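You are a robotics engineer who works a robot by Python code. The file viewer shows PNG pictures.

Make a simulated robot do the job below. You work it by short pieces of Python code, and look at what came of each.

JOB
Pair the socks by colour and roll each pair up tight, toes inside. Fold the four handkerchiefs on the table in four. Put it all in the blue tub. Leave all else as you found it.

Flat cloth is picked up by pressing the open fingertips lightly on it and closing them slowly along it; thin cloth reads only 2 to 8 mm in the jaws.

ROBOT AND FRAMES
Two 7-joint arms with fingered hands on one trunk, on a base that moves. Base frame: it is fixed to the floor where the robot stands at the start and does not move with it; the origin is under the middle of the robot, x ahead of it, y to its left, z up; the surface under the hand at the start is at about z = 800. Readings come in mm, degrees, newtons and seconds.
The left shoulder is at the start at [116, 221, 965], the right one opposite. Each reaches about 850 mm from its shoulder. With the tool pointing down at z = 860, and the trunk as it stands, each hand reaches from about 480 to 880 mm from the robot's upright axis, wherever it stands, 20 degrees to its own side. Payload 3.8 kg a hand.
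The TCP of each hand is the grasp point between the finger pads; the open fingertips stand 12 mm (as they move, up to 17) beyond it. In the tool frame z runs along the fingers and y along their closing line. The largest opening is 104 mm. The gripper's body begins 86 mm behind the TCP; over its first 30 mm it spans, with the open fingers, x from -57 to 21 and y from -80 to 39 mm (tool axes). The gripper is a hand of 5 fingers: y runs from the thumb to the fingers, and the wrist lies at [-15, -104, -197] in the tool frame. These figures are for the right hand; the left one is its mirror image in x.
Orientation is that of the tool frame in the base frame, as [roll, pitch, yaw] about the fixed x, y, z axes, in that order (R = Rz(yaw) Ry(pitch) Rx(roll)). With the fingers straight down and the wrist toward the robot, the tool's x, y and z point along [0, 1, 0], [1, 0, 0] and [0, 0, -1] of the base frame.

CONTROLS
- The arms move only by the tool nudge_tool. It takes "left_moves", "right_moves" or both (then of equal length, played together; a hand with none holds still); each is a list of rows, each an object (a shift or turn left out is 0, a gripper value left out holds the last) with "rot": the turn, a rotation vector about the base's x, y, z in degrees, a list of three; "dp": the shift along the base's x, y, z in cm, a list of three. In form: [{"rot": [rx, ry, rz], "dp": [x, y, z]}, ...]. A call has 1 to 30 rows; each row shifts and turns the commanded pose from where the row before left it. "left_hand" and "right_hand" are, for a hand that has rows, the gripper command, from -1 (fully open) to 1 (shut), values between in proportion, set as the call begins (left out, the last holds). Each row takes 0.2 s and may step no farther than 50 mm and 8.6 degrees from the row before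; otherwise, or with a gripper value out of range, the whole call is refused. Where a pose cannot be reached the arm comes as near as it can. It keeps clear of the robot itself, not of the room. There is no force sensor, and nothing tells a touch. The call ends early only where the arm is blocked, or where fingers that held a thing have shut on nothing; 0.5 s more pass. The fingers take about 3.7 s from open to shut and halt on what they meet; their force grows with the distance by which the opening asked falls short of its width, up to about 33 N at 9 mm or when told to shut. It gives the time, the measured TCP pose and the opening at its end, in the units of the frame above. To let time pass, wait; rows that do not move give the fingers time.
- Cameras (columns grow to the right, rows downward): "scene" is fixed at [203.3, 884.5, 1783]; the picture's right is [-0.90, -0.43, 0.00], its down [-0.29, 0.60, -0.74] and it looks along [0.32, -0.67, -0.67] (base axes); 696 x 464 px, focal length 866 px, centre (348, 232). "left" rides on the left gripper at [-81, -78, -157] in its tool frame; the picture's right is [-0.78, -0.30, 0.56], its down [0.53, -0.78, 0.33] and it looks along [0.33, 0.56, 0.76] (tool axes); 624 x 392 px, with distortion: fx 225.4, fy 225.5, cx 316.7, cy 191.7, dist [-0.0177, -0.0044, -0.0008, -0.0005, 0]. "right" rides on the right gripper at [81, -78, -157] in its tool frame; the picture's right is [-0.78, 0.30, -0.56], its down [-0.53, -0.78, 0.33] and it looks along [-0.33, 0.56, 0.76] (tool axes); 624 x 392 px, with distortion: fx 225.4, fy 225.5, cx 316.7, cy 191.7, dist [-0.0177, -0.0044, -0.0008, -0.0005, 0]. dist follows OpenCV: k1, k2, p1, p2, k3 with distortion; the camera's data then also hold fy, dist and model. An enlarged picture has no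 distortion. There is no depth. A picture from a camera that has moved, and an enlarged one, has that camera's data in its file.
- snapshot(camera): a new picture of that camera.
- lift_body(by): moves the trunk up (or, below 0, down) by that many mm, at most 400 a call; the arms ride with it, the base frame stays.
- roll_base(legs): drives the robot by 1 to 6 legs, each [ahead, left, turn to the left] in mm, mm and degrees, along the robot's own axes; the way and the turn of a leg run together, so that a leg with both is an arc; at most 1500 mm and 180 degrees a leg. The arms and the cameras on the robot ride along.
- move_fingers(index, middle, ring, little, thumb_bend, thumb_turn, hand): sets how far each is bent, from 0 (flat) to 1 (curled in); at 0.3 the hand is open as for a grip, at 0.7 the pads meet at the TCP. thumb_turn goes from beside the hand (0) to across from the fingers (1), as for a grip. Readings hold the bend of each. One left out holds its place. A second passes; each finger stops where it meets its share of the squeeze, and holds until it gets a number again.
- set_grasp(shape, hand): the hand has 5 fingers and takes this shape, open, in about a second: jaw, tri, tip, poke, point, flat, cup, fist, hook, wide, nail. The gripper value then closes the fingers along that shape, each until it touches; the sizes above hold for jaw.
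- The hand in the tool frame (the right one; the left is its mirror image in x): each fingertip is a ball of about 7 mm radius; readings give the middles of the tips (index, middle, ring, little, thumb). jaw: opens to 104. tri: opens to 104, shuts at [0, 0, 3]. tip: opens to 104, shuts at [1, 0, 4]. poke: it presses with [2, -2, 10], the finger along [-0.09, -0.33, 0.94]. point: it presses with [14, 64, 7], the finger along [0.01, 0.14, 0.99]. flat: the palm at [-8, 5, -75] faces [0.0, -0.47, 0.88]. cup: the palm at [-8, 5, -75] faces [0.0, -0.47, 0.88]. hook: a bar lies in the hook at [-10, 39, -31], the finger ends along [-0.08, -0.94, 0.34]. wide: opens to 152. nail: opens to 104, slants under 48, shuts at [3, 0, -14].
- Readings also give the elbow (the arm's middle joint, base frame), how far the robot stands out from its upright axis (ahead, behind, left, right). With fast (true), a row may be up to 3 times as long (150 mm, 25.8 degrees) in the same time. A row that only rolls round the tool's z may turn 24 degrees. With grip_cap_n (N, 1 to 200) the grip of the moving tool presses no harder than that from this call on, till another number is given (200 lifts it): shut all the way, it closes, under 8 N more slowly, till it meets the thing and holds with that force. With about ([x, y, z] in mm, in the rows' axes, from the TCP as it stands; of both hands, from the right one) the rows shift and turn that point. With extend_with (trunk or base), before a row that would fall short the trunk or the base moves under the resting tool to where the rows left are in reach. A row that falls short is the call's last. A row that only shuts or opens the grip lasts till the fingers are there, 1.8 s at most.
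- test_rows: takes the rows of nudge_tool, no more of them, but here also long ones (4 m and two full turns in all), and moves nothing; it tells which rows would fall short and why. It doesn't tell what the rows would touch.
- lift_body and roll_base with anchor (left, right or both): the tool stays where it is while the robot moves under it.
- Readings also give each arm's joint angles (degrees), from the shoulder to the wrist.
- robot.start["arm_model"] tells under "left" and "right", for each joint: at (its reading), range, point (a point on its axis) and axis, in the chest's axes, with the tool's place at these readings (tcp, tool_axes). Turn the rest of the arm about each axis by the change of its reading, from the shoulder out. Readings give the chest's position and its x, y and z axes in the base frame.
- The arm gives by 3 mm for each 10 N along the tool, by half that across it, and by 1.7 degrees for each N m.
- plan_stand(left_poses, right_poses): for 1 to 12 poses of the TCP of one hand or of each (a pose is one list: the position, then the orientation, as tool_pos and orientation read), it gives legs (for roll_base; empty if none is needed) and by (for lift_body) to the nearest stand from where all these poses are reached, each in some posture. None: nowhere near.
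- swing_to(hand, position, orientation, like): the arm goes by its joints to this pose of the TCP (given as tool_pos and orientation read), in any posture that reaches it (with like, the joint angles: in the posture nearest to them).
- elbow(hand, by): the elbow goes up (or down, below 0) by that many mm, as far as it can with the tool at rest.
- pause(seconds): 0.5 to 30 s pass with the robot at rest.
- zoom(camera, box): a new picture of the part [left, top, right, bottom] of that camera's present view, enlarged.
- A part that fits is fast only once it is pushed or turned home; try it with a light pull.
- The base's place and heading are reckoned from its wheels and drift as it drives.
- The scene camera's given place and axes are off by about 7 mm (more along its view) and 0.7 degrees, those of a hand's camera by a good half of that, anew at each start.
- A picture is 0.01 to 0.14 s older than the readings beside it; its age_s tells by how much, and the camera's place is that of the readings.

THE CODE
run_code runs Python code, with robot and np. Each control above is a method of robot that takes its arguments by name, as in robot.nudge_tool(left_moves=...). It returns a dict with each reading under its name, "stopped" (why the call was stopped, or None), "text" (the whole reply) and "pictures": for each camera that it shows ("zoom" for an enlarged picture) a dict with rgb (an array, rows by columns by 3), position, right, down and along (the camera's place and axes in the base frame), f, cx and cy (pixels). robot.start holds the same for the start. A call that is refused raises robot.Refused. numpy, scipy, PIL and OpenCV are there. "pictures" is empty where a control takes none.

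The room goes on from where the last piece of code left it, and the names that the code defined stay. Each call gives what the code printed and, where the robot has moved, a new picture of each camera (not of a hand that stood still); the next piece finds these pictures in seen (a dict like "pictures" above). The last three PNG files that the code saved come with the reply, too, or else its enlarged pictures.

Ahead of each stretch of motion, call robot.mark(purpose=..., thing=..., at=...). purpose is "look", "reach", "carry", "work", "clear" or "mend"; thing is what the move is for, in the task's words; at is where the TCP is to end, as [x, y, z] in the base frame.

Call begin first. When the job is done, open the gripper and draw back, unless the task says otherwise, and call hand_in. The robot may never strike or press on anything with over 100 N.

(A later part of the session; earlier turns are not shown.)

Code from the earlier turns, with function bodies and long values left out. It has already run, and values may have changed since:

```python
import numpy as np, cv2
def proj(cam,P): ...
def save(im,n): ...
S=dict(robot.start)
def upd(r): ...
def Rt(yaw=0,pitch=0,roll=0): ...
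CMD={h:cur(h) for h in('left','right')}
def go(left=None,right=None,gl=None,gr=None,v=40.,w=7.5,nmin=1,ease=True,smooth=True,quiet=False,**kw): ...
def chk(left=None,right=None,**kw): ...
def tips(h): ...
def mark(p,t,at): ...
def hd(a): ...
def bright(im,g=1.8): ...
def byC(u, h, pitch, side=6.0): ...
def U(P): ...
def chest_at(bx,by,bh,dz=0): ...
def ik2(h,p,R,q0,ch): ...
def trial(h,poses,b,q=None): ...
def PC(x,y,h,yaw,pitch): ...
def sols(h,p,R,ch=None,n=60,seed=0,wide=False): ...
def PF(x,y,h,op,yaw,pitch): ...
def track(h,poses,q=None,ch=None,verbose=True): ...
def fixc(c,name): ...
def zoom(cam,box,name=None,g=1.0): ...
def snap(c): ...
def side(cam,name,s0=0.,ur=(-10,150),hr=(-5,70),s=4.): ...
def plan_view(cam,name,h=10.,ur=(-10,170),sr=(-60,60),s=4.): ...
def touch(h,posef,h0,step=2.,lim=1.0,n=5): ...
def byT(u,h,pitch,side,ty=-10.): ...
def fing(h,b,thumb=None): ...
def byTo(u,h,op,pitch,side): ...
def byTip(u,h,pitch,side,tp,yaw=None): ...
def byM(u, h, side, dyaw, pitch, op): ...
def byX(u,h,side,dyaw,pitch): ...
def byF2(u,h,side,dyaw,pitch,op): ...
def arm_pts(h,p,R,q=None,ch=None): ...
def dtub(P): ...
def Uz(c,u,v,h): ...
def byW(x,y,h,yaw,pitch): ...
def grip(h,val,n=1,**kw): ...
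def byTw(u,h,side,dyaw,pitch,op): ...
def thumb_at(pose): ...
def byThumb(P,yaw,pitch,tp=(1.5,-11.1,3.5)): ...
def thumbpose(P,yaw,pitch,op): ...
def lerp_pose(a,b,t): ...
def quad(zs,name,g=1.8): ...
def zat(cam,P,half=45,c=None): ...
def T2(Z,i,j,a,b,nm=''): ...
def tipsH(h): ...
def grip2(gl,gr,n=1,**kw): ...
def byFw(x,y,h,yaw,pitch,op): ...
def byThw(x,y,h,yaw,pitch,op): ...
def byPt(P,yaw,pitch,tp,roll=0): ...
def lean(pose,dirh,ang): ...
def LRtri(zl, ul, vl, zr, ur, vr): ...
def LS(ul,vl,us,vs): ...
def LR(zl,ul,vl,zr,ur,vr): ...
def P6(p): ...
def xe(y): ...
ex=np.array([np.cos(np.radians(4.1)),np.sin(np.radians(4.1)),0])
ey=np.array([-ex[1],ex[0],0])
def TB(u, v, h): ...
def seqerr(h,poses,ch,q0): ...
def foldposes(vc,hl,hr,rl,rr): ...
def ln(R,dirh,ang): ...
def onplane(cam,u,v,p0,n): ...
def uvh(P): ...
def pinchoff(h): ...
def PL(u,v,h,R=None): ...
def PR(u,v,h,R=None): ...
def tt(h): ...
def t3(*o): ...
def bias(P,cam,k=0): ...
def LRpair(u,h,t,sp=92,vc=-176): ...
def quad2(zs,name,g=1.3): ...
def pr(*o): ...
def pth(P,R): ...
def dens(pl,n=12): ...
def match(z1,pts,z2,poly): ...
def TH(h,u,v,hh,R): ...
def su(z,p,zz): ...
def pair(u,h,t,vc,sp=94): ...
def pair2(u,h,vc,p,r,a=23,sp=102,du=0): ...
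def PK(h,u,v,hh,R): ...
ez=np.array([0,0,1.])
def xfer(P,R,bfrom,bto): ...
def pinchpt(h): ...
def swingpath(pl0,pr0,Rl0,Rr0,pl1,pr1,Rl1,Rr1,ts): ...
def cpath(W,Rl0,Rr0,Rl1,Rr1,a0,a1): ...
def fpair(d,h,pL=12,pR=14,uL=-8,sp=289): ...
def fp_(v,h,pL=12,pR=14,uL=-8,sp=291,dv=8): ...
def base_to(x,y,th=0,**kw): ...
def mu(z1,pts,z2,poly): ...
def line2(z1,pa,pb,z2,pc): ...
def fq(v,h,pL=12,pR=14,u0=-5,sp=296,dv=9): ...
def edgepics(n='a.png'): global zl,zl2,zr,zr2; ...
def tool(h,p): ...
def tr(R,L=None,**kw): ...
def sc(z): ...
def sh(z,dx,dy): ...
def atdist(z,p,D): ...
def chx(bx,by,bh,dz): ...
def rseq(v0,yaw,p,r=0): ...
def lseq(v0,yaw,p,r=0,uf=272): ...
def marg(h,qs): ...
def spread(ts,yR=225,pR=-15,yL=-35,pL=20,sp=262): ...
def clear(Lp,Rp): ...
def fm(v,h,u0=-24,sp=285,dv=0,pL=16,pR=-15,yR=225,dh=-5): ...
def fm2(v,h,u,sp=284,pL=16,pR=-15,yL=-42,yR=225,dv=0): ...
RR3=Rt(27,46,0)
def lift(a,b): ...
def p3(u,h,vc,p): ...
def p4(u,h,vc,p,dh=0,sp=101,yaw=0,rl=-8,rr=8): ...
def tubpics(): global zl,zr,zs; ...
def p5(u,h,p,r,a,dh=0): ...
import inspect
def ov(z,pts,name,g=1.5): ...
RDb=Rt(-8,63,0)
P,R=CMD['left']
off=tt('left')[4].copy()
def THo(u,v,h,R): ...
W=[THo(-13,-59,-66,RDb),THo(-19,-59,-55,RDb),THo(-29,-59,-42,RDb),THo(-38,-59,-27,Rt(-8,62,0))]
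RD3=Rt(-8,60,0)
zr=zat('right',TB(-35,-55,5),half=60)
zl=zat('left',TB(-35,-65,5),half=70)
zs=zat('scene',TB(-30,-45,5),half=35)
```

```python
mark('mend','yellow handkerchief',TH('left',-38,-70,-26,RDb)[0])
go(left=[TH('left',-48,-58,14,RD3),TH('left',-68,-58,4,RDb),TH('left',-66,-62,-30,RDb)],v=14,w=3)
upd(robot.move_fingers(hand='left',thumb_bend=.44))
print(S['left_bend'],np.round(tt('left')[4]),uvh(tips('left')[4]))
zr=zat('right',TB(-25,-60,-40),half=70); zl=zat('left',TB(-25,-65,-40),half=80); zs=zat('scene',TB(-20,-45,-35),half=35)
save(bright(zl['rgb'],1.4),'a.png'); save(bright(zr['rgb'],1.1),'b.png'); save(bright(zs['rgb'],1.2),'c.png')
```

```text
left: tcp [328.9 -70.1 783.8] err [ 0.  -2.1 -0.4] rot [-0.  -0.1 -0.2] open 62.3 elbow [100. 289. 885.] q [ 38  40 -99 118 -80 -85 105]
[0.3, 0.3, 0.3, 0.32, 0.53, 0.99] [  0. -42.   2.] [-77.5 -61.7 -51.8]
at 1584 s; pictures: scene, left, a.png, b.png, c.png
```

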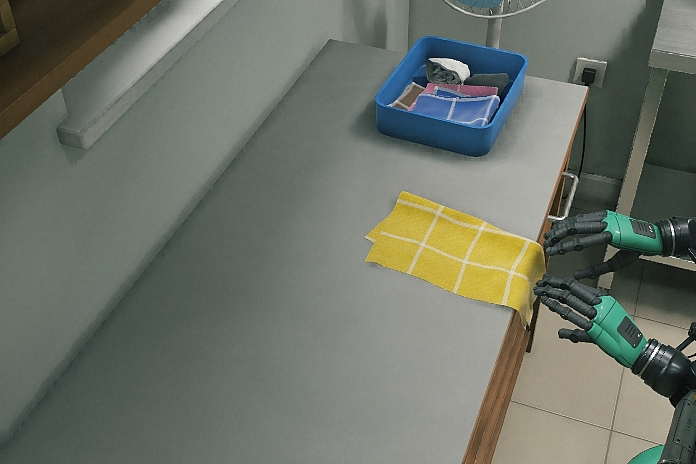

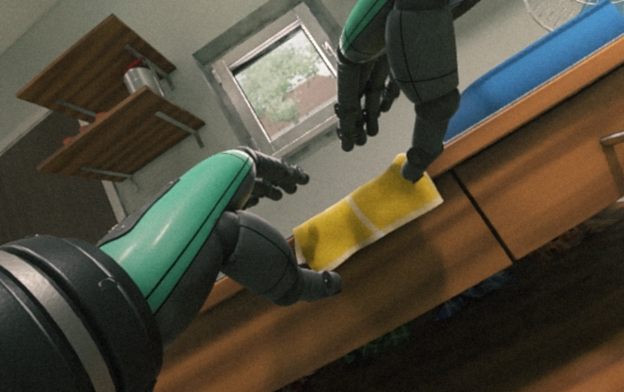

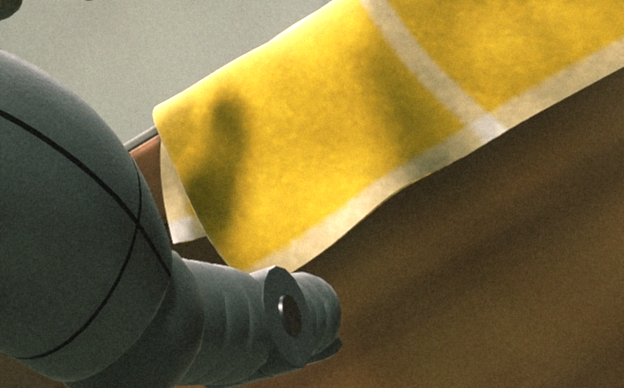

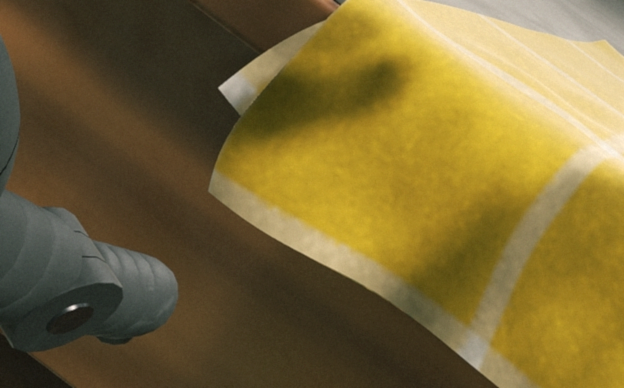

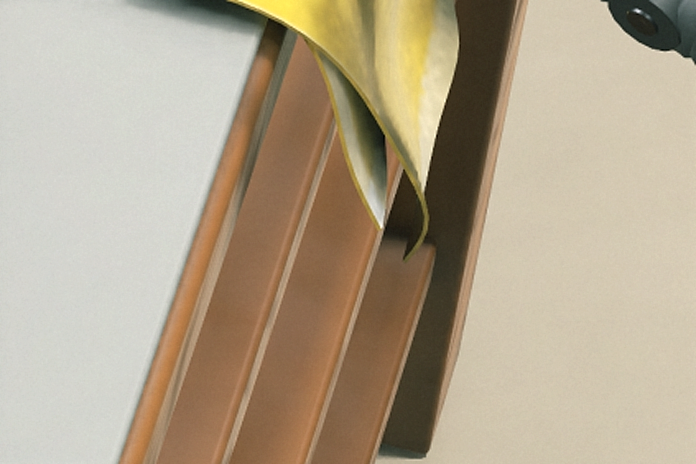

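```python
print('C',t3((zl,173,244),(zr,218,88)),t3((zs,383,230),(zr,218,88)))
print('D',t3((zs,405,260),(zr,208,189)))
print('line',t3((zl,497,137),(zr,477,365)))
print(mu(zl,[(300,270),(335,250),(365,220),(400,192),(450,163)],zr,[(208,189),(250,220),(300,252),(360,284),(420,322),(477,365),(505,388)]))
```

```text
C (array([-32. , -28.3, -31.8]), np.float64(0.4)) (array([-28.8, -32.5, -27.1]), np.float64(7.2))
D (array([-32. , -45.7, -46.7]), np.float64(7.2))
line (array([ -16.5, -113.4,  -52.4]), np.float64(1.4))
[([-30.0, -53.0, -53.0], 0.3), ([-27.0, -62.0, -54.0], 0.2), ([-29.0, -74.0, -51.0], 0.1), ([-27.0, -84.0, -50.0], 0.0), ([-21.0, -98.0, -51.0], 0.3)]
at 1584 s; pictures: none, as the robot has not moved
```

```python
upd(robot.set_grasp(shape='tri',hand='left'))
print(np.round(tt('left')))
off=np.array([0,-50.5,2.5])
go(left=[THo(-62,-67,-69,RDb)],gl=-0.65,v=8,nmin=4)
print(np.round(tt('left')),[uvh(p) for p in tips('left')])
```

```text
[[ -9.  58.   2.]
 [ 10.  60.   5.]
 [ 25.  -7. -53.]
 [ 36.  -9. -57.]
 [ -0. -59.   2.]]
left: tcp [348.9 -75.8 773.9] err [ 0.2 -1.5 -0.2] rot [ 0.1 -0.1 -0.1] open 86.4 elbow [107. 280. 882.] q [ 39  38 -98 114 -78 -83 107]
[[ -9.  50.   4.]
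 [  9.  50.   4.]
 [ 24.  -7. -55.]
 [ 37.  -8. -63.]
 [  0. -50.   4.]] [array([-18.4, -87.1,  19.6]), array([-14.3, -70. ,  19.8]), array([-87.4, -38.5,  -4.2]), array([-92. , -24.1,  -1.8]), array([-60.2, -68.5, -69.7])]
at 1587 s; pictures: scene, left
```

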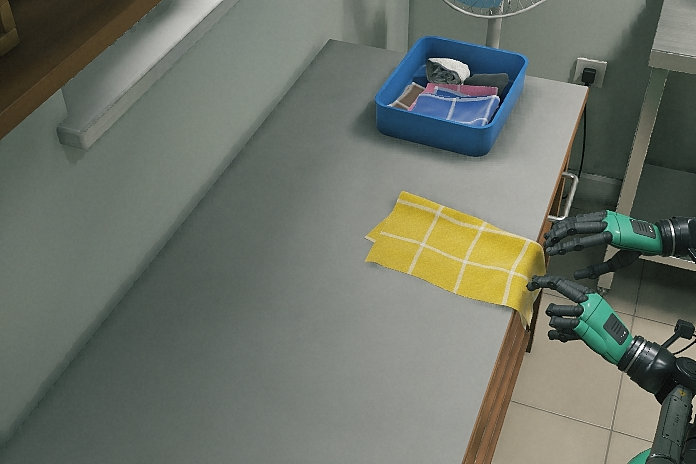

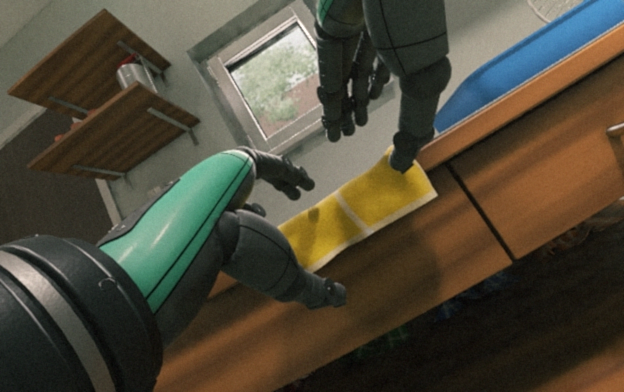

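```python
go(left=[THo(-80,-67,-66,RDb)],v=12)
upd(robot.set_grasp(shape='jaw',hand='left'))
off=np.array([0,-50.,3.5])
go(left=[THo(-62,-67,-69,RDb)],gl=-0.65,v=8,nmin=4)
print(np.round(tt('left')),[uvh(p) for p in tips('left')])
if tips('left')[:4,2].min()-797>15:
    go(left=[THo(-12,-67,-69,RDb)],v=12)
    print([uvh(p) for p in tips('left')])
zr=zat('right',TB(-25,-60,-50),half=60); zl=zat('left',TB(-25,-65,-50),half=70); zs=zat('scene',TB(-20,-45,-45),half=35)
save(bright(zl['rgb'],1.4),'a.png'); save(bright(zr['rgb'],1.1),'b.png'); save(bright(zs['rgb'],1.2),'c.png')
```

```text
left: tcp [331.3 -77.3 777. ] err [ 0.6 -1.7 -0.1] rot [ 0.1 -0.1 -0.1] open 86.4 elbow [104. 281. 880.] q [  39   38 -100  116  -79  -85  105]
left: tcp [348.3 -76.1 774.1] err [ 0.8 -1.9 -0. ] rot [-0.  -0.1 -0.2] open 85.6 elbow [109. 280. 882.] q [ 40  38 -98 114 -78 -84 107]
[[ -5.  47.   5.]
 [ 11.  50.   4.]
 [ 28.  51.  -0.]
 [ 43.  48. -15.]
 [ -0. -46.   4.]] [array([-18.7, -83.7,  17.1]), array([-13.7, -67.6,  20.1]), array([-14.1, -51.1,  22.5]), array([-24.9, -33.4,  26.5]), array([-59.3, -69.5, -66.1])]
left: tcp [397.7 -72.3 774.2] err [ 0.3 -1.7  0.1] rot [-0.  -0.1 -0.1] open 87.2 elbow [126. 276. 890.] q [ 44  37 -95 110 -73 -79 110]
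[array([ 31.7, -84.1,  20.4]), array([ 35.8, -67.3,  20.2]), array([ 35.4, -50.8,  22.6]), array([ 24.6, -33.1,  26.6]), array([-12.6, -68.3, -69. ])]
at 1592 s; pictures: scene, left, a.png, b.png, c.png
```

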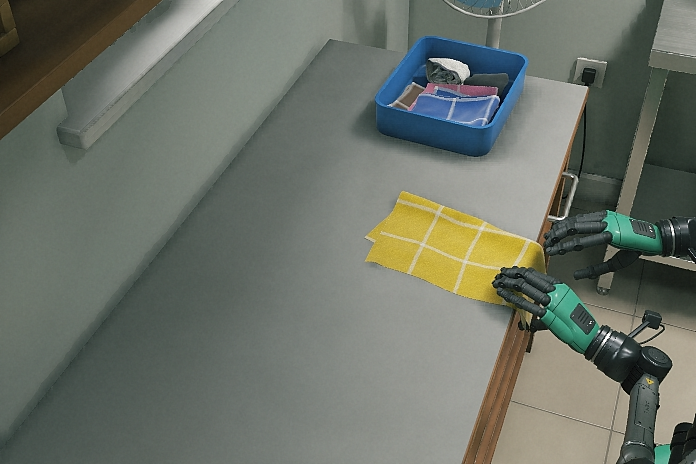

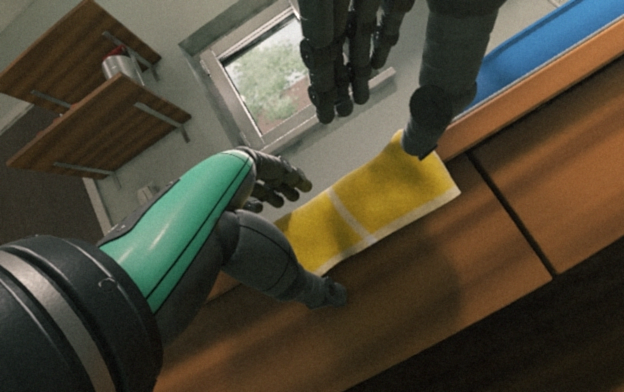

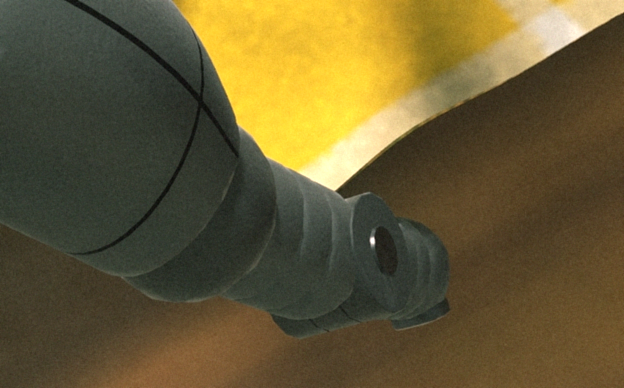

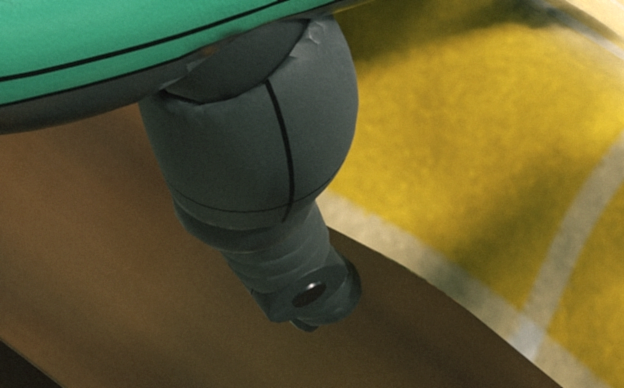

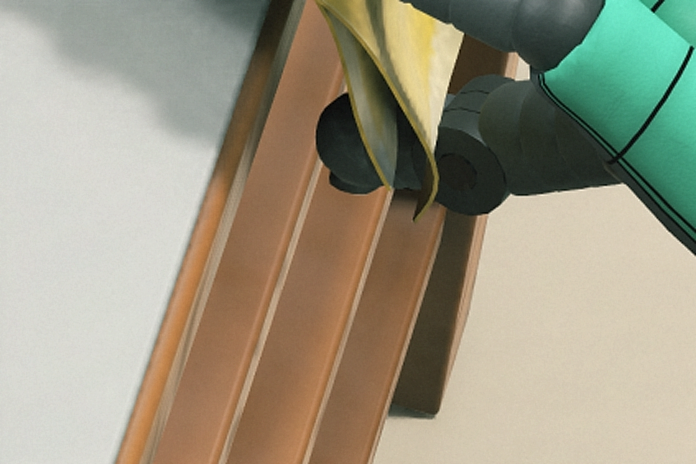

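```python
off=tt('left')[4].copy(); print(off)
go(left=[THo(-14,-67,-64,RDb),THo(-20,-67,-54,RDb),THo(-28,-68,-43,RDb),THo(-35,-69,-32,RDb)],v=7,w=3)
print([uvh(p) for p in tips('left')])
zr=zat('right',TB(-35,-60,-28),half=60); zl=zat('left',TB(-35,-70,-28),half=70); zs=zat('scene',TB(-30,-50,-28),half=35)
save(bright(zl['rgb'],1.4),'a.png'); save(bright(zr['rgb'],1.1),'b.png'); save(bright(zs['rgb'],1.2),'c.png')
```

```text
[  0.2 -50.4   2.7]
left: tcp [376.  -75.5 810.6] err [ 0.5 -0.9 -0.5] rot [ 0.1 -0.  -0.1] open 87.2 elbow [120. 286. 893.] q [ 43  39 -94 119 -73 -80 103]
[array([  9.9, -85.8,  56.7]), array([ 14. , -69.1,  56.5]), array([ 13.6, -52.5,  59. ]), array([  2.8, -34.8,  63.1]), array([-34.5, -69.9, -32.5])]
at 1594 s; pictures: scene, left, a.png, b.png, c.png
```

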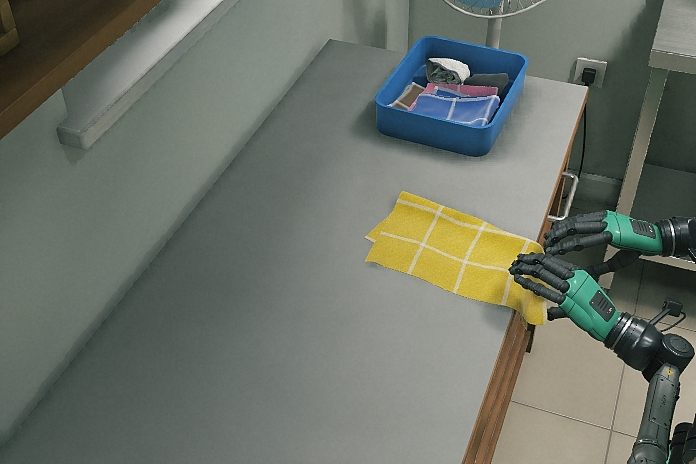

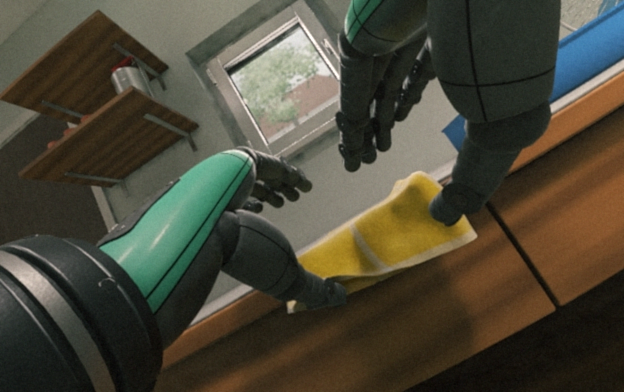

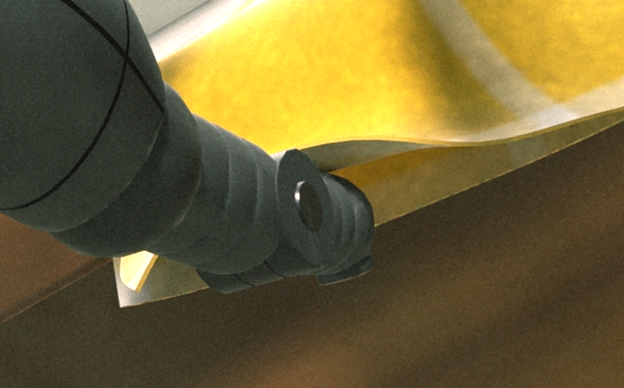

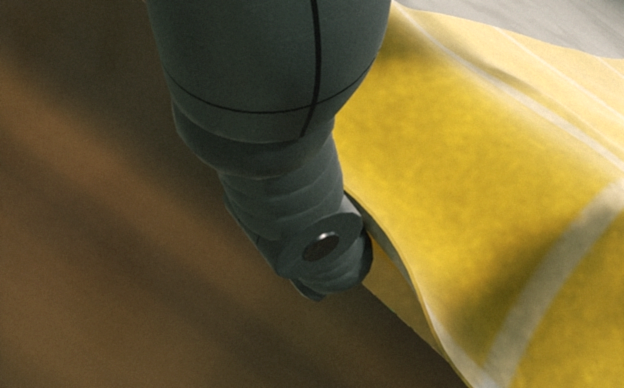

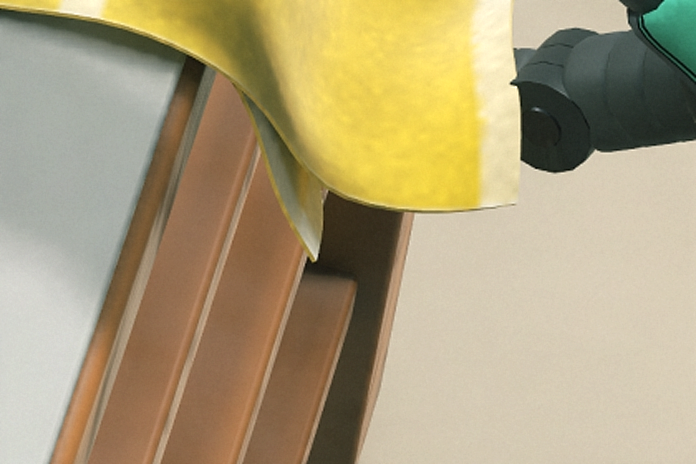

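```python
off=np.array([0,-27.,3])
go(left=[THo(-37,-70,-29,RDb)],gl=0.23,nmin=9,ease=False)
print(np.round(tt('left')),[uvh(p) for p in tips('left')])
zr=zat('right',TB(-35,-60,-22),half=60); zl=zat('left',TB(-35,-70,-22),half=70); zs=zat('scene',TB(-30,-50,-22),half=35)
save(bright(zl['rgb'],1.4),'a.png'); save(bright(zr['rgb'],1.1),'b.png'); save(bright(zs['rgb'],1.2),'c.png')
```

```text
left: tcp [363.5 -75.2 793.3] err [ 0.7 -1.2 -0.1] rot [-0.  -0.1 -0.2] open 40.4 elbow [117. 284. 889.] q [ 42  39 -97 117 -75 -82 105]
[[ -6.  27.   4.]
 [ 11.  28.   4.]
 [ 27.  28.   0.]
 [ 42.  30. -12.]
 [ -0. -27.   3.]] [array([-13.1, -82.5,  18.4]), array([ -8.8, -65.9,  19. ]), array([ -8.6, -49.8,  21.1]), array([-15.1, -32.7,  28.8]), array([-37. , -71.2, -29.3])]
at 1596 s; pictures: scene, left, a.png, b.png, c.png
```

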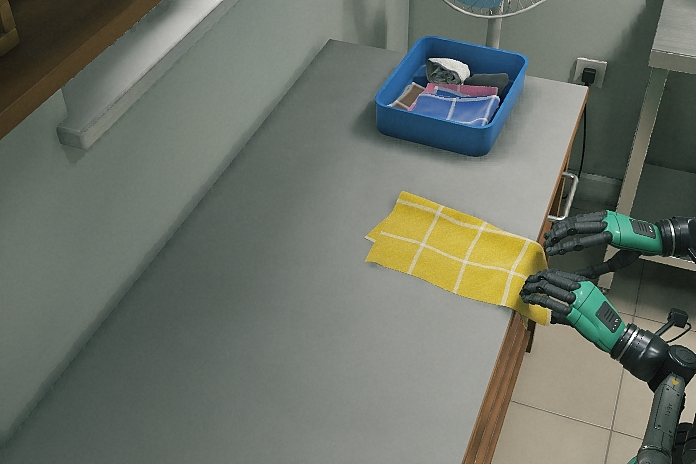

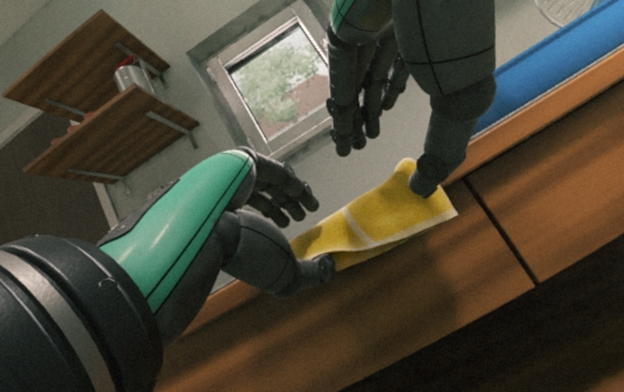

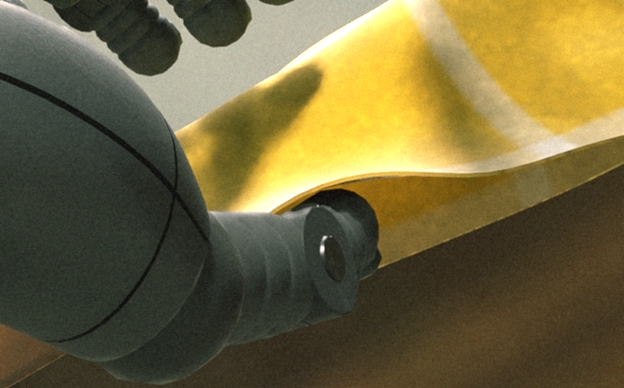

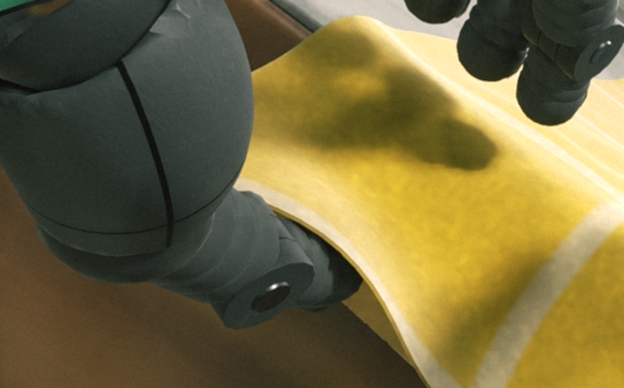

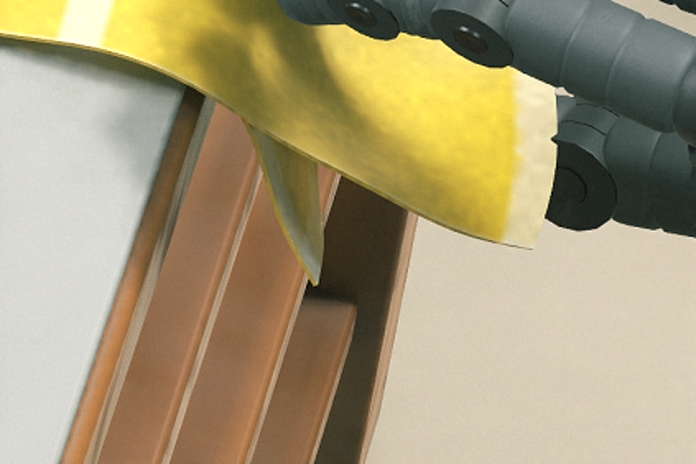

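```python
off=np.array([0,-16.,3])
go(left=[THo(-39,-70,-25,RDb)],gl=0.65,nmin=5,ease=False)
print(np.round(tt('left')),[uvh(p) for p in tips('left')])
upd(robot.move_fingers(hand='left',index=.76,middle=.76,thumb_bend=.71))
print(S['left_bend'],S['left_opening'],np.round(tt('left')),[uvh(p) for p in tips('left')])
zr=zat('right',TB(-35,-60,-15),half=60); zl=zat('left',TB(-35,-70,-15),half=70); zs=zat('scene',TB(-30,-50,-15),half=35)
save(bright(zl['rgb'],1.4),'a.png'); save(bright(zr['rgb'],1.1),'b.png'); save(bright(zs['rgb'],1.2),'c.png')
```

```text
left: tcp [356.4 -74.8 786.9] err [ 0.5 -1.4 -0.7] rot [-0.  -0.1 -0.2] open 19.8 elbow [113. 283. 887.] q [ 41  39 -97 116 -76 -83 105]
[[ -5.  14.   3.]
 [ 11.  15.   2.]
 [ 27.  13.   0.]
 [ 43.  15. -12.]
 [ -1. -10.   1.]] [array([-26.1, -79.3,   1. ]), array([-23.6, -63.5,   2.3]), array([-22.3, -47.5,   1.4]), array([-28.9, -29.1,   8.8]), array([-37.7, -72.6, -19.3])]
[0.73, 0.75, 0.63, 0.63, 0.69, 1.0] 0.0 [[ -5.   1.  -2.]
 [  9.  -3.  -6.]
 [ 28.  16.  -0.]
 [ 43.  19. -12.]
 [ -0. -10.   4.]] [array([-36.5, -77. ,  -8.4]), array([-38.6, -61.7,  -9.7]), array([-21.1, -46.9,   4.3]), array([-26.6, -30.3,  11.9]), array([-35.5, -72.3, -20.8])]
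at 1599 s; pictures: scene, left, a.png, b.png, c.png
```

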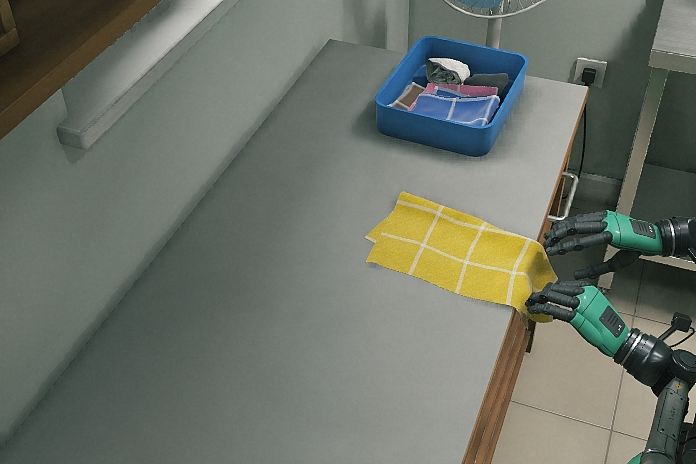

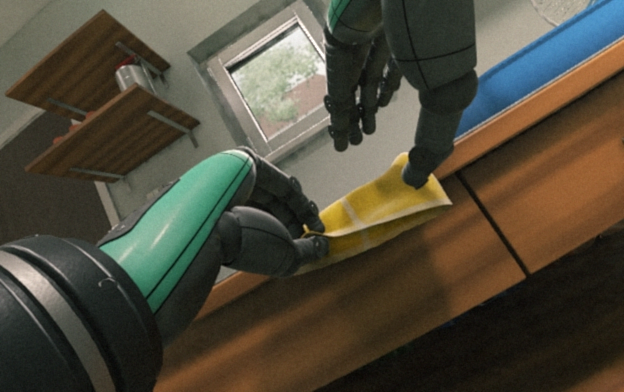

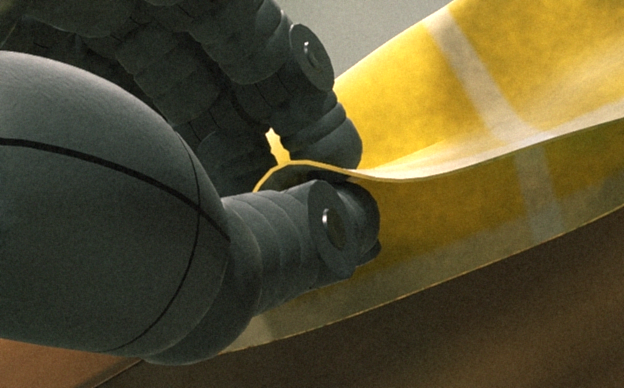

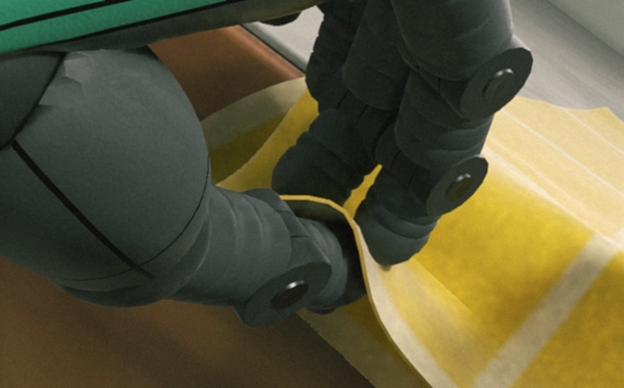

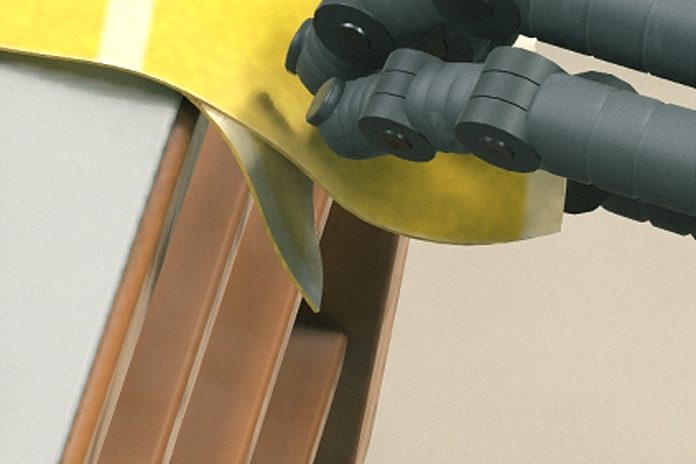

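```python
oL=pinchoff('left'); print(oL,uvh(pinchpt('left')))
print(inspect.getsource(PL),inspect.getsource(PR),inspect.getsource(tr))
WL=[PL(-37,-73,-12,RDb),PL(-34,-82,25,Rt(-11,57,0)),PL(-22,-110,75,Rt(-17,49,0)),PL(-4,-140,118,Rt(-22,42,0))]
WR=[TH('right',-100,-205,-14,RR3),TH('right',-112,-230,-18,RR3),TH('right',-115,-232,-20,Rt(22,48,0)),TH('right',-112,-215,-24,Rt(18,50,0))]
for a,b in zip(WL,WR): print(clear(a,b).min())
chk(WL,WR,v=22,w=4)
for y in (0,6,12,18):
    Rc=Rt(y,52,0); p=TH('right',-20,-52,-45,Rc)
    print(y,clear(WL[-1],p).min()); chk(WL+[WL[-1]]*2,WR+[TH('right',-80,-70,-40,Rc),p],v=22,w=4)
```

```text
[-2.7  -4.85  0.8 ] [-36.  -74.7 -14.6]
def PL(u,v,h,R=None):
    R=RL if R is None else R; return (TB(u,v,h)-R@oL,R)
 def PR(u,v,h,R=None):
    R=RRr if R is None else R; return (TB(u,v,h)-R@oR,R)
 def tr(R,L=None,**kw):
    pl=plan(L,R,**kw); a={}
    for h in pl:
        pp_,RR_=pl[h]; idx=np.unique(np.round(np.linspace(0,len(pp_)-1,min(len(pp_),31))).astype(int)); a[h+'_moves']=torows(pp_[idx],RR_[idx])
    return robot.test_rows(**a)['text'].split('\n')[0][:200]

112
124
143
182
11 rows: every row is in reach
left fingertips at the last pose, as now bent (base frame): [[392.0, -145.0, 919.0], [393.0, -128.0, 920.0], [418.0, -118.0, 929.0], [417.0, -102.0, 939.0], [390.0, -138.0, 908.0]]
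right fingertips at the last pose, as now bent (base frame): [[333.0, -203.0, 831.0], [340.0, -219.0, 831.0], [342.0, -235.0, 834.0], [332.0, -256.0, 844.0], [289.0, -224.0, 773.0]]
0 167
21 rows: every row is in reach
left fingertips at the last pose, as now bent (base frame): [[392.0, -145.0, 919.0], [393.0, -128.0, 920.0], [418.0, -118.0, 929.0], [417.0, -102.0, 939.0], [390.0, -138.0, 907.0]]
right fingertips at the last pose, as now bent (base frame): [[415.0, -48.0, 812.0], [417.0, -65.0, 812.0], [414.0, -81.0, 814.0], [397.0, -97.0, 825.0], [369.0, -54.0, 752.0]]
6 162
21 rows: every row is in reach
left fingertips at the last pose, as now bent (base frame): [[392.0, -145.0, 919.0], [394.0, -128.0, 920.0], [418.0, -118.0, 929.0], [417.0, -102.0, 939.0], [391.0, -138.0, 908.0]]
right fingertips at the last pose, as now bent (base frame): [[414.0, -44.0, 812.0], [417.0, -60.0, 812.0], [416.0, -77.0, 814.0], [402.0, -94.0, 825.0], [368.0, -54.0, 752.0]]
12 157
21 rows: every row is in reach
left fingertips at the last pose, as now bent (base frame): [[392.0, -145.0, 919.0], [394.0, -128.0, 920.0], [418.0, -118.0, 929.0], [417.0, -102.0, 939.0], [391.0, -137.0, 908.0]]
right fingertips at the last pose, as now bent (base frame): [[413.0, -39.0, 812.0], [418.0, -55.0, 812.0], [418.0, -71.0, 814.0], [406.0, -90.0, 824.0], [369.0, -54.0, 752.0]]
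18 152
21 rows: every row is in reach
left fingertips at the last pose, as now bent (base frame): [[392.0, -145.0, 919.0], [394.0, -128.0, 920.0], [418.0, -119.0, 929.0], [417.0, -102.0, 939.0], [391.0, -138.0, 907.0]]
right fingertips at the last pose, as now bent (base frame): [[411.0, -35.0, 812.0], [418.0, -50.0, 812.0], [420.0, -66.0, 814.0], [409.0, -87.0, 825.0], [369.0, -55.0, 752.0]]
at 1599 s; pictures: scene
```

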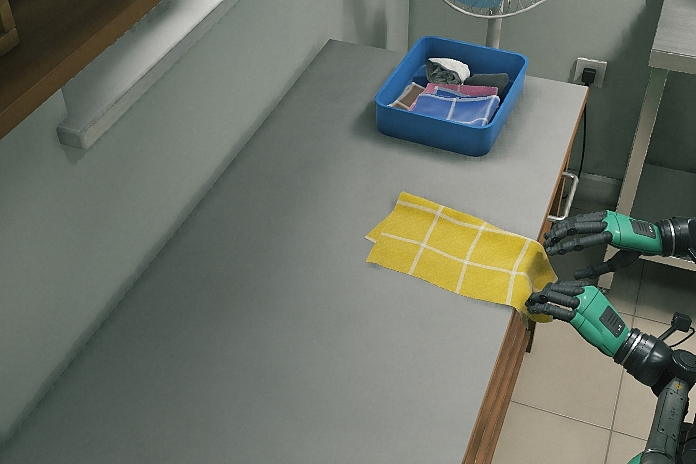

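```python
WL[-1]=PL(-6,-138,108,Rt(-22,42,0))
mark('work','yellow handkerchief',WL[-1][0])
go(WL,WR,v=16,w=4)
print(S['left_opening'],S['left_bend'])
cs=snap('scene'); cr=snap('right')
zs=zat('scene',TB(60,-100,20),half=120,c=cs); zr=zat('right',TB(-20,-80,0),half=110,c=cr)
save(zs['rgb'],'a.png'); save(bright(zr['rgb'],1.1),'b.png')
```

```text
left: tcp [ 393.1 -137.3  907.2] err [ 0.1 -0.2 -1.6] rot [ 0.1 -0.2 -0.2] open 0.0 elbow [183. 281. 940.] q [ 60  38 -81 136 -20 -71  74]
right: tcp [ 298.3 -221.8  788.6] err [ 1.  -1.6 -0.6] rot [0.2 0.1 0.2] open 61.7 elbow [-215. -371.  921.] q [-46   9  -6 138 -41   9  41]
0.0 [0.74, 0.76, 0.63, 0.63, 0.69, 1.0]
at 1603 s; pictures: scene, right, left, a.png, b.png
```

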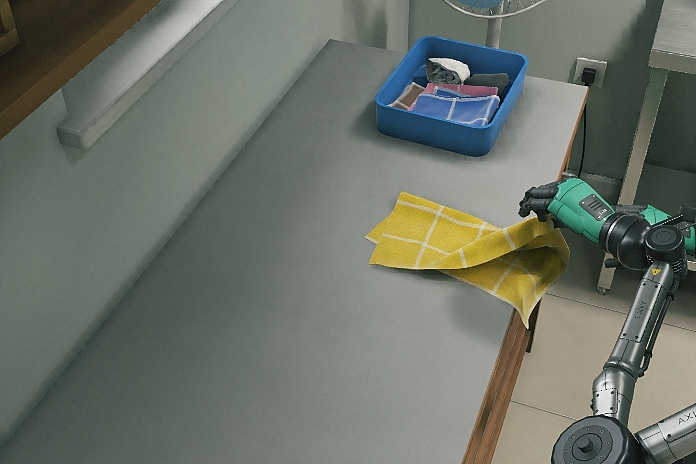

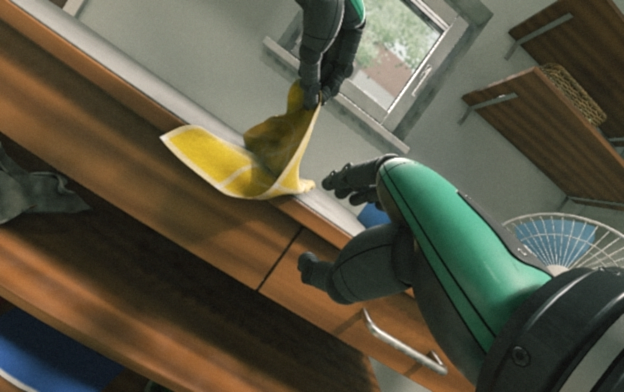

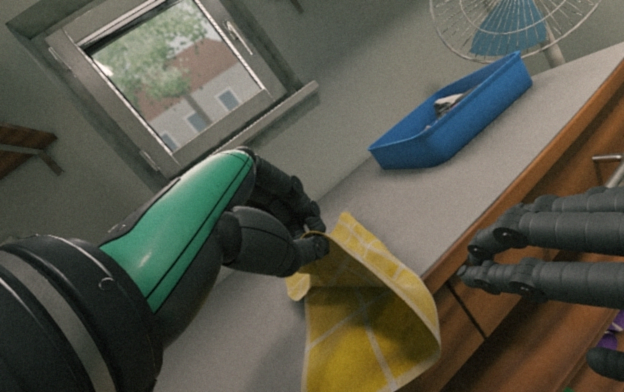

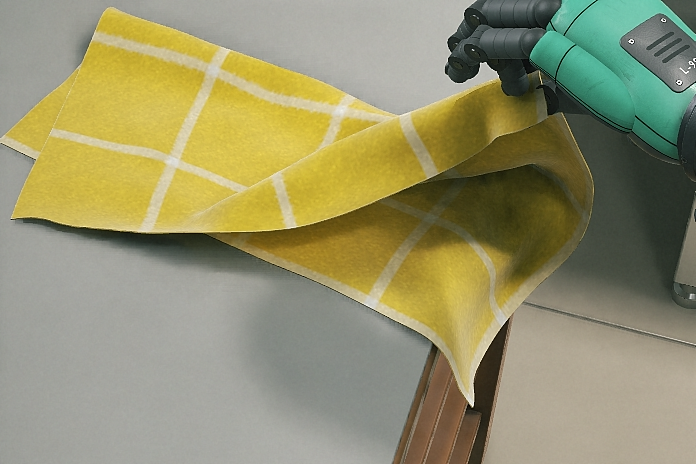

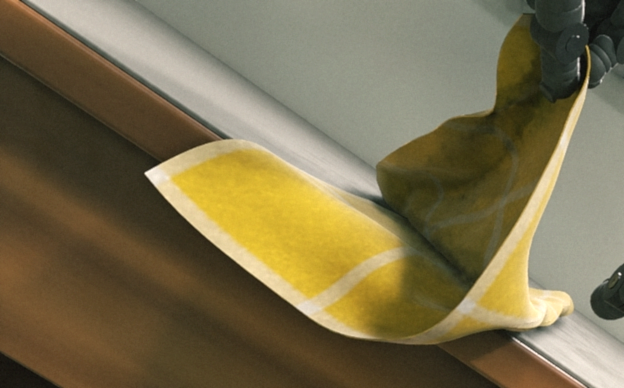

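```python
print('C',t3((zs,472,407),(zr,145,174)),'line',t3((zs,501,322),(zr,300,312)))
RC=Rt(0,52,0)
W=[TH('right',-108,-140,-28,Rt(9,51,0)),TH('right',-78,-58,-38,RC)]
print(clear(CMD['left'],W[0]).min(),clear(CMD['left'],W[1]).min())
mark('reach','yellow handkerchief',TH('right',-22,-54,-42,RC)[0])
if chk(None,W,v=30,w=5):
    go(None,W,v=30,w=5)
    print([uvh(p) for p in tips('right')],np.round(tt('right')))
    zr2=zat('right',TB(-25,-60,-25),half=80); zs2=zat('scene',TB(-25,-50,-20),half=45); zl2=zat('left',TB(-25,-60,-25),half=80)
    save(zs2['rgb'],'a.png'); save(bright(zr2['rgb'],1.1),'b.png'); save(bright(zl2['rgb'],1.2),'c.png')
```

```text
C (array([-31.9, -31.8, -24.1]), np.float64(8.0)) line (array([ -30.6, -108.8,  -35.4]), np.float64(7.9))
143 169
7 rows: right hand would fall short: row 6 (row 6: the arm would meet the robot's body; short by 26.0 mm and 3.0 degrees; another posture of the arm reaches the last pose; with extend_with the robot looks for a place from which the rows are in reach)
right fingertips at the last pose, as now bent (base frame): [[358.0, -59.0, 819.0], [360.0, -76.0, 819.0], [356.0, -92.0, 821.0], [340.0, -108.0, 831.0], [311.0, -65.0, 759.0]]
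at 1603 s; pictures: scene
```

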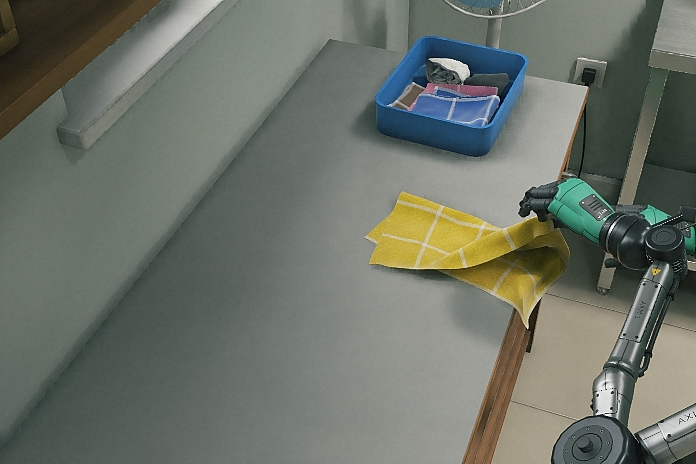

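```python
for y1,y2 in((16,10),(18,14),(20,18)):
    W=[TH('right',-100,-140,-28,Rt(y1,51,0)),TH('right',-70,-58,-40,Rt(y2,52,0))]
    print(y1,y2,tr(W,v=30,w=5))
    for y3 in (2,6,10):
        print('   ',y3,tr(W+[TH('right',-20,-55,-45,Rt(y3,52,0)),TH('right',-30,-55,-15,Rt(y3,52,0))],v=30,w=5))
```

```text
16 10 every row is in reach
    2 every row is in reach
    6 every row is in reach
    10 every row is in reach
18 14 every row is in reach
    2 every row is in reach
    6 every row is in reach
    10 every row is in reach
20 18 every row is in reach
    2 every row is in reach
    6 every row is in reach
    10 every row is in reach
at 1603 s; pictures: scene
```

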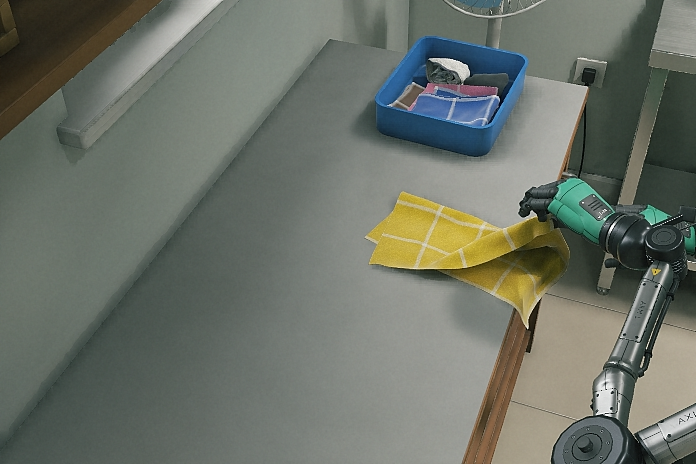

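```python
RC=Rt(10,54,0)
W=[TH('right',-100,-140,-28,Rt(16,52,0)),TH('right',-70,-58,-42,RC)]
if chk(None,W,v=30,w=5):
    go(None,W,v=30,w=5)
    print([uvh(p) for p in tips('right')],np.round(tt('right')))
    zr2=zat('right',TB(-25,-60,-25),half=80); zs2=zat('scene',TB(-25,-50,-20),half=45); zl2=zat('left',TB(-25,-60,-25),half=80)
    save(zs2['rgb'],'a.png'); save(bright(zr2['rgb'],1.1),'b.png'); save(bright(zl2['rgb'],1.2),'c.png')
```

```text
7 rows: every row is in reach
right fingertips at the last pose, as now bent (base frame): [[362.0, -50.0, 816.0], [367.0, -67.0, 817.0], [366.0, -83.0, 819.0], [353.0, -102.0, 828.0], [319.0, -64.0, 755.0]]
right: tcp [327.7 -62.5 771.4] err [ 0.7 -0.9 -0.4] rot [ 0.2 -0.3 -0. ] open 61.7 elbow [-110. -356.  837.] q [-18  10 -45 116  73  36 -86]
[array([-25.9, -48.4,  20. ]), array([-22.9, -65.7,  19.8]), array([-24.9, -81.1,  22.9]), array([-39.5, -98.6,  31.5]), array([-69.9, -59.2, -41.7])] [[  6.  58.   3.]
 [-11.  59.   4.]
 [-27.  59.  -0.]
 [-43.  57. -19.]
 [ -0. -18.   3.]]
at 1607 s; pictures: scene, right, a.png, b.png, c.png
```

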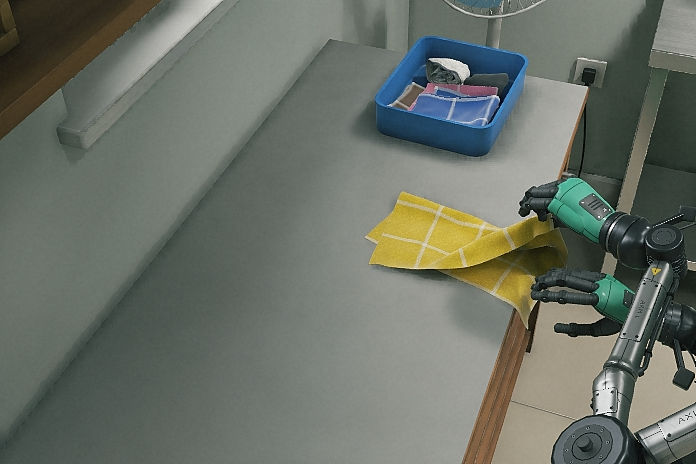

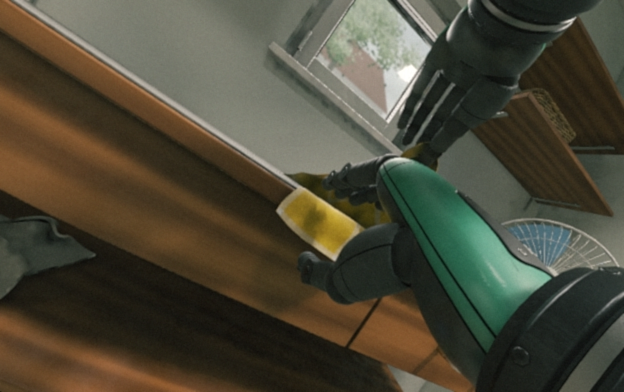

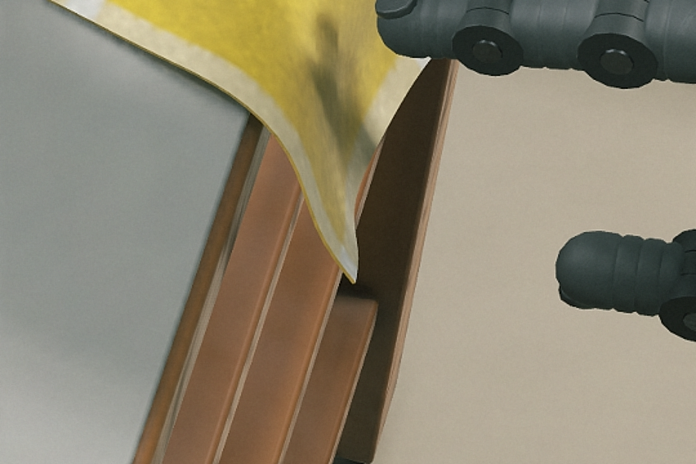

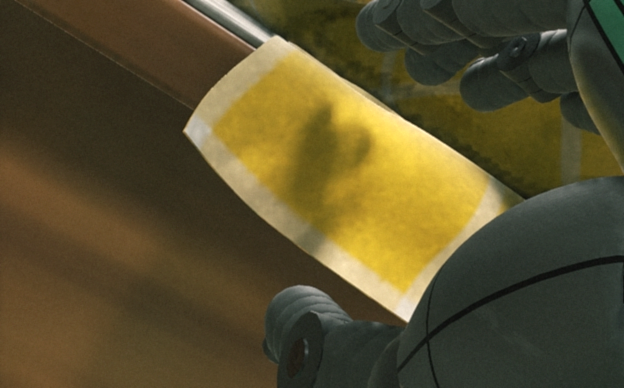

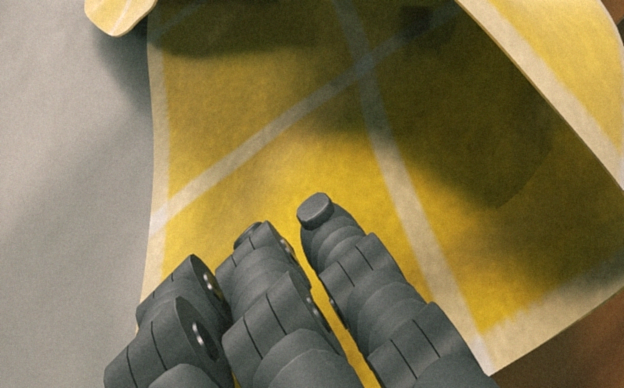

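```python
print('C',t3((zr,145,174),(zr2,183,131)),'line',t3((zr,300,312),(zr2,407,322)),t3((zl2,490,375),(zr2,407,322)))
print(mu(zr2,[(220,178),(260,215),(310,253),(360,290)],zr,[(145,174),(170,204),(200,236),(240,268),(270,291),(300,312),(340,335)]))
print('side',mu(zr2,[(200,103),(230,70),(255,50),(276,35)],zr,[(145,174),(170,158),(200,145),(230,139),(260,147)]))
print('scene C',t3((zs2,355,283),(zr2,183,131)), 'thumb tip', proj(zs2,tips('right')[4]),proj(zr2,tips('right')[4]))
```

```text
C (array([-28. , -22.2, -29.6]), np.float64(1.3)) line (array([ -27.5, -102. ,  -41.3]), np.float64(1.3)) (array([ -24. , -103.8,  -40.9]), np.float64(0.3))
[([-35.0, -36.0, -32.0], 0.0), ([-38.0, -48.0, -34.0], 0.1), ([-46.0, -61.0, -34.0], 0.1), ([-49.0, -76.0, -35.0], 0.1)]
side [([-21.0, -22.0, -21.0], 0.2), ([-11.0, -25.0, -11.0], 0.1), ([2.0, -30.0, -3.0], 0.0), ([11.0, -35.0, 2.0], 2.2)]
scene C (array([-28.4, -28. , -22.6]), np.float64(8.3)) thumb tip [570.73739188 333.74053883] [300.11853201 318.44568166]
at 1607 s; pictures: none, as the robot has not moved
```

```python
RC2=Rt(4,56,0)
go(None,[TH('right',-50,-51,-47,Rt(7,56,0)),TH('right',-14,-48,-47,RC2)],v=12,w=3)
print([uvh(p) for p in tips('right')])
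za=zat('scene',TB(-25,-50,-25),half=35); zb=zat('right',TB(-25,-50,-30),half=55)
save(za['rgb'],'a.png'); save(bright(zb['rgb'],1.2),'b.png')
```

```text
right: tcp [382.4 -49.5 766. ] err [ 0.7 -1.1 -1.1] rot [0.1 0.1 0.4] open 61.7 elbow [ -15. -358.  812.] q [  2  12 -55 106  87  53 -90]
[array([ 29. , -43. ,  15.6]), array([ 30.4, -60.4,  15.4]), array([ 26.8, -75.6,  18.4]), array([ 10.4, -91.6,  26.6]), array([-14. , -49.4, -47.3])]
at 1609 s; pictures: scene, right, a.png, b.png
```

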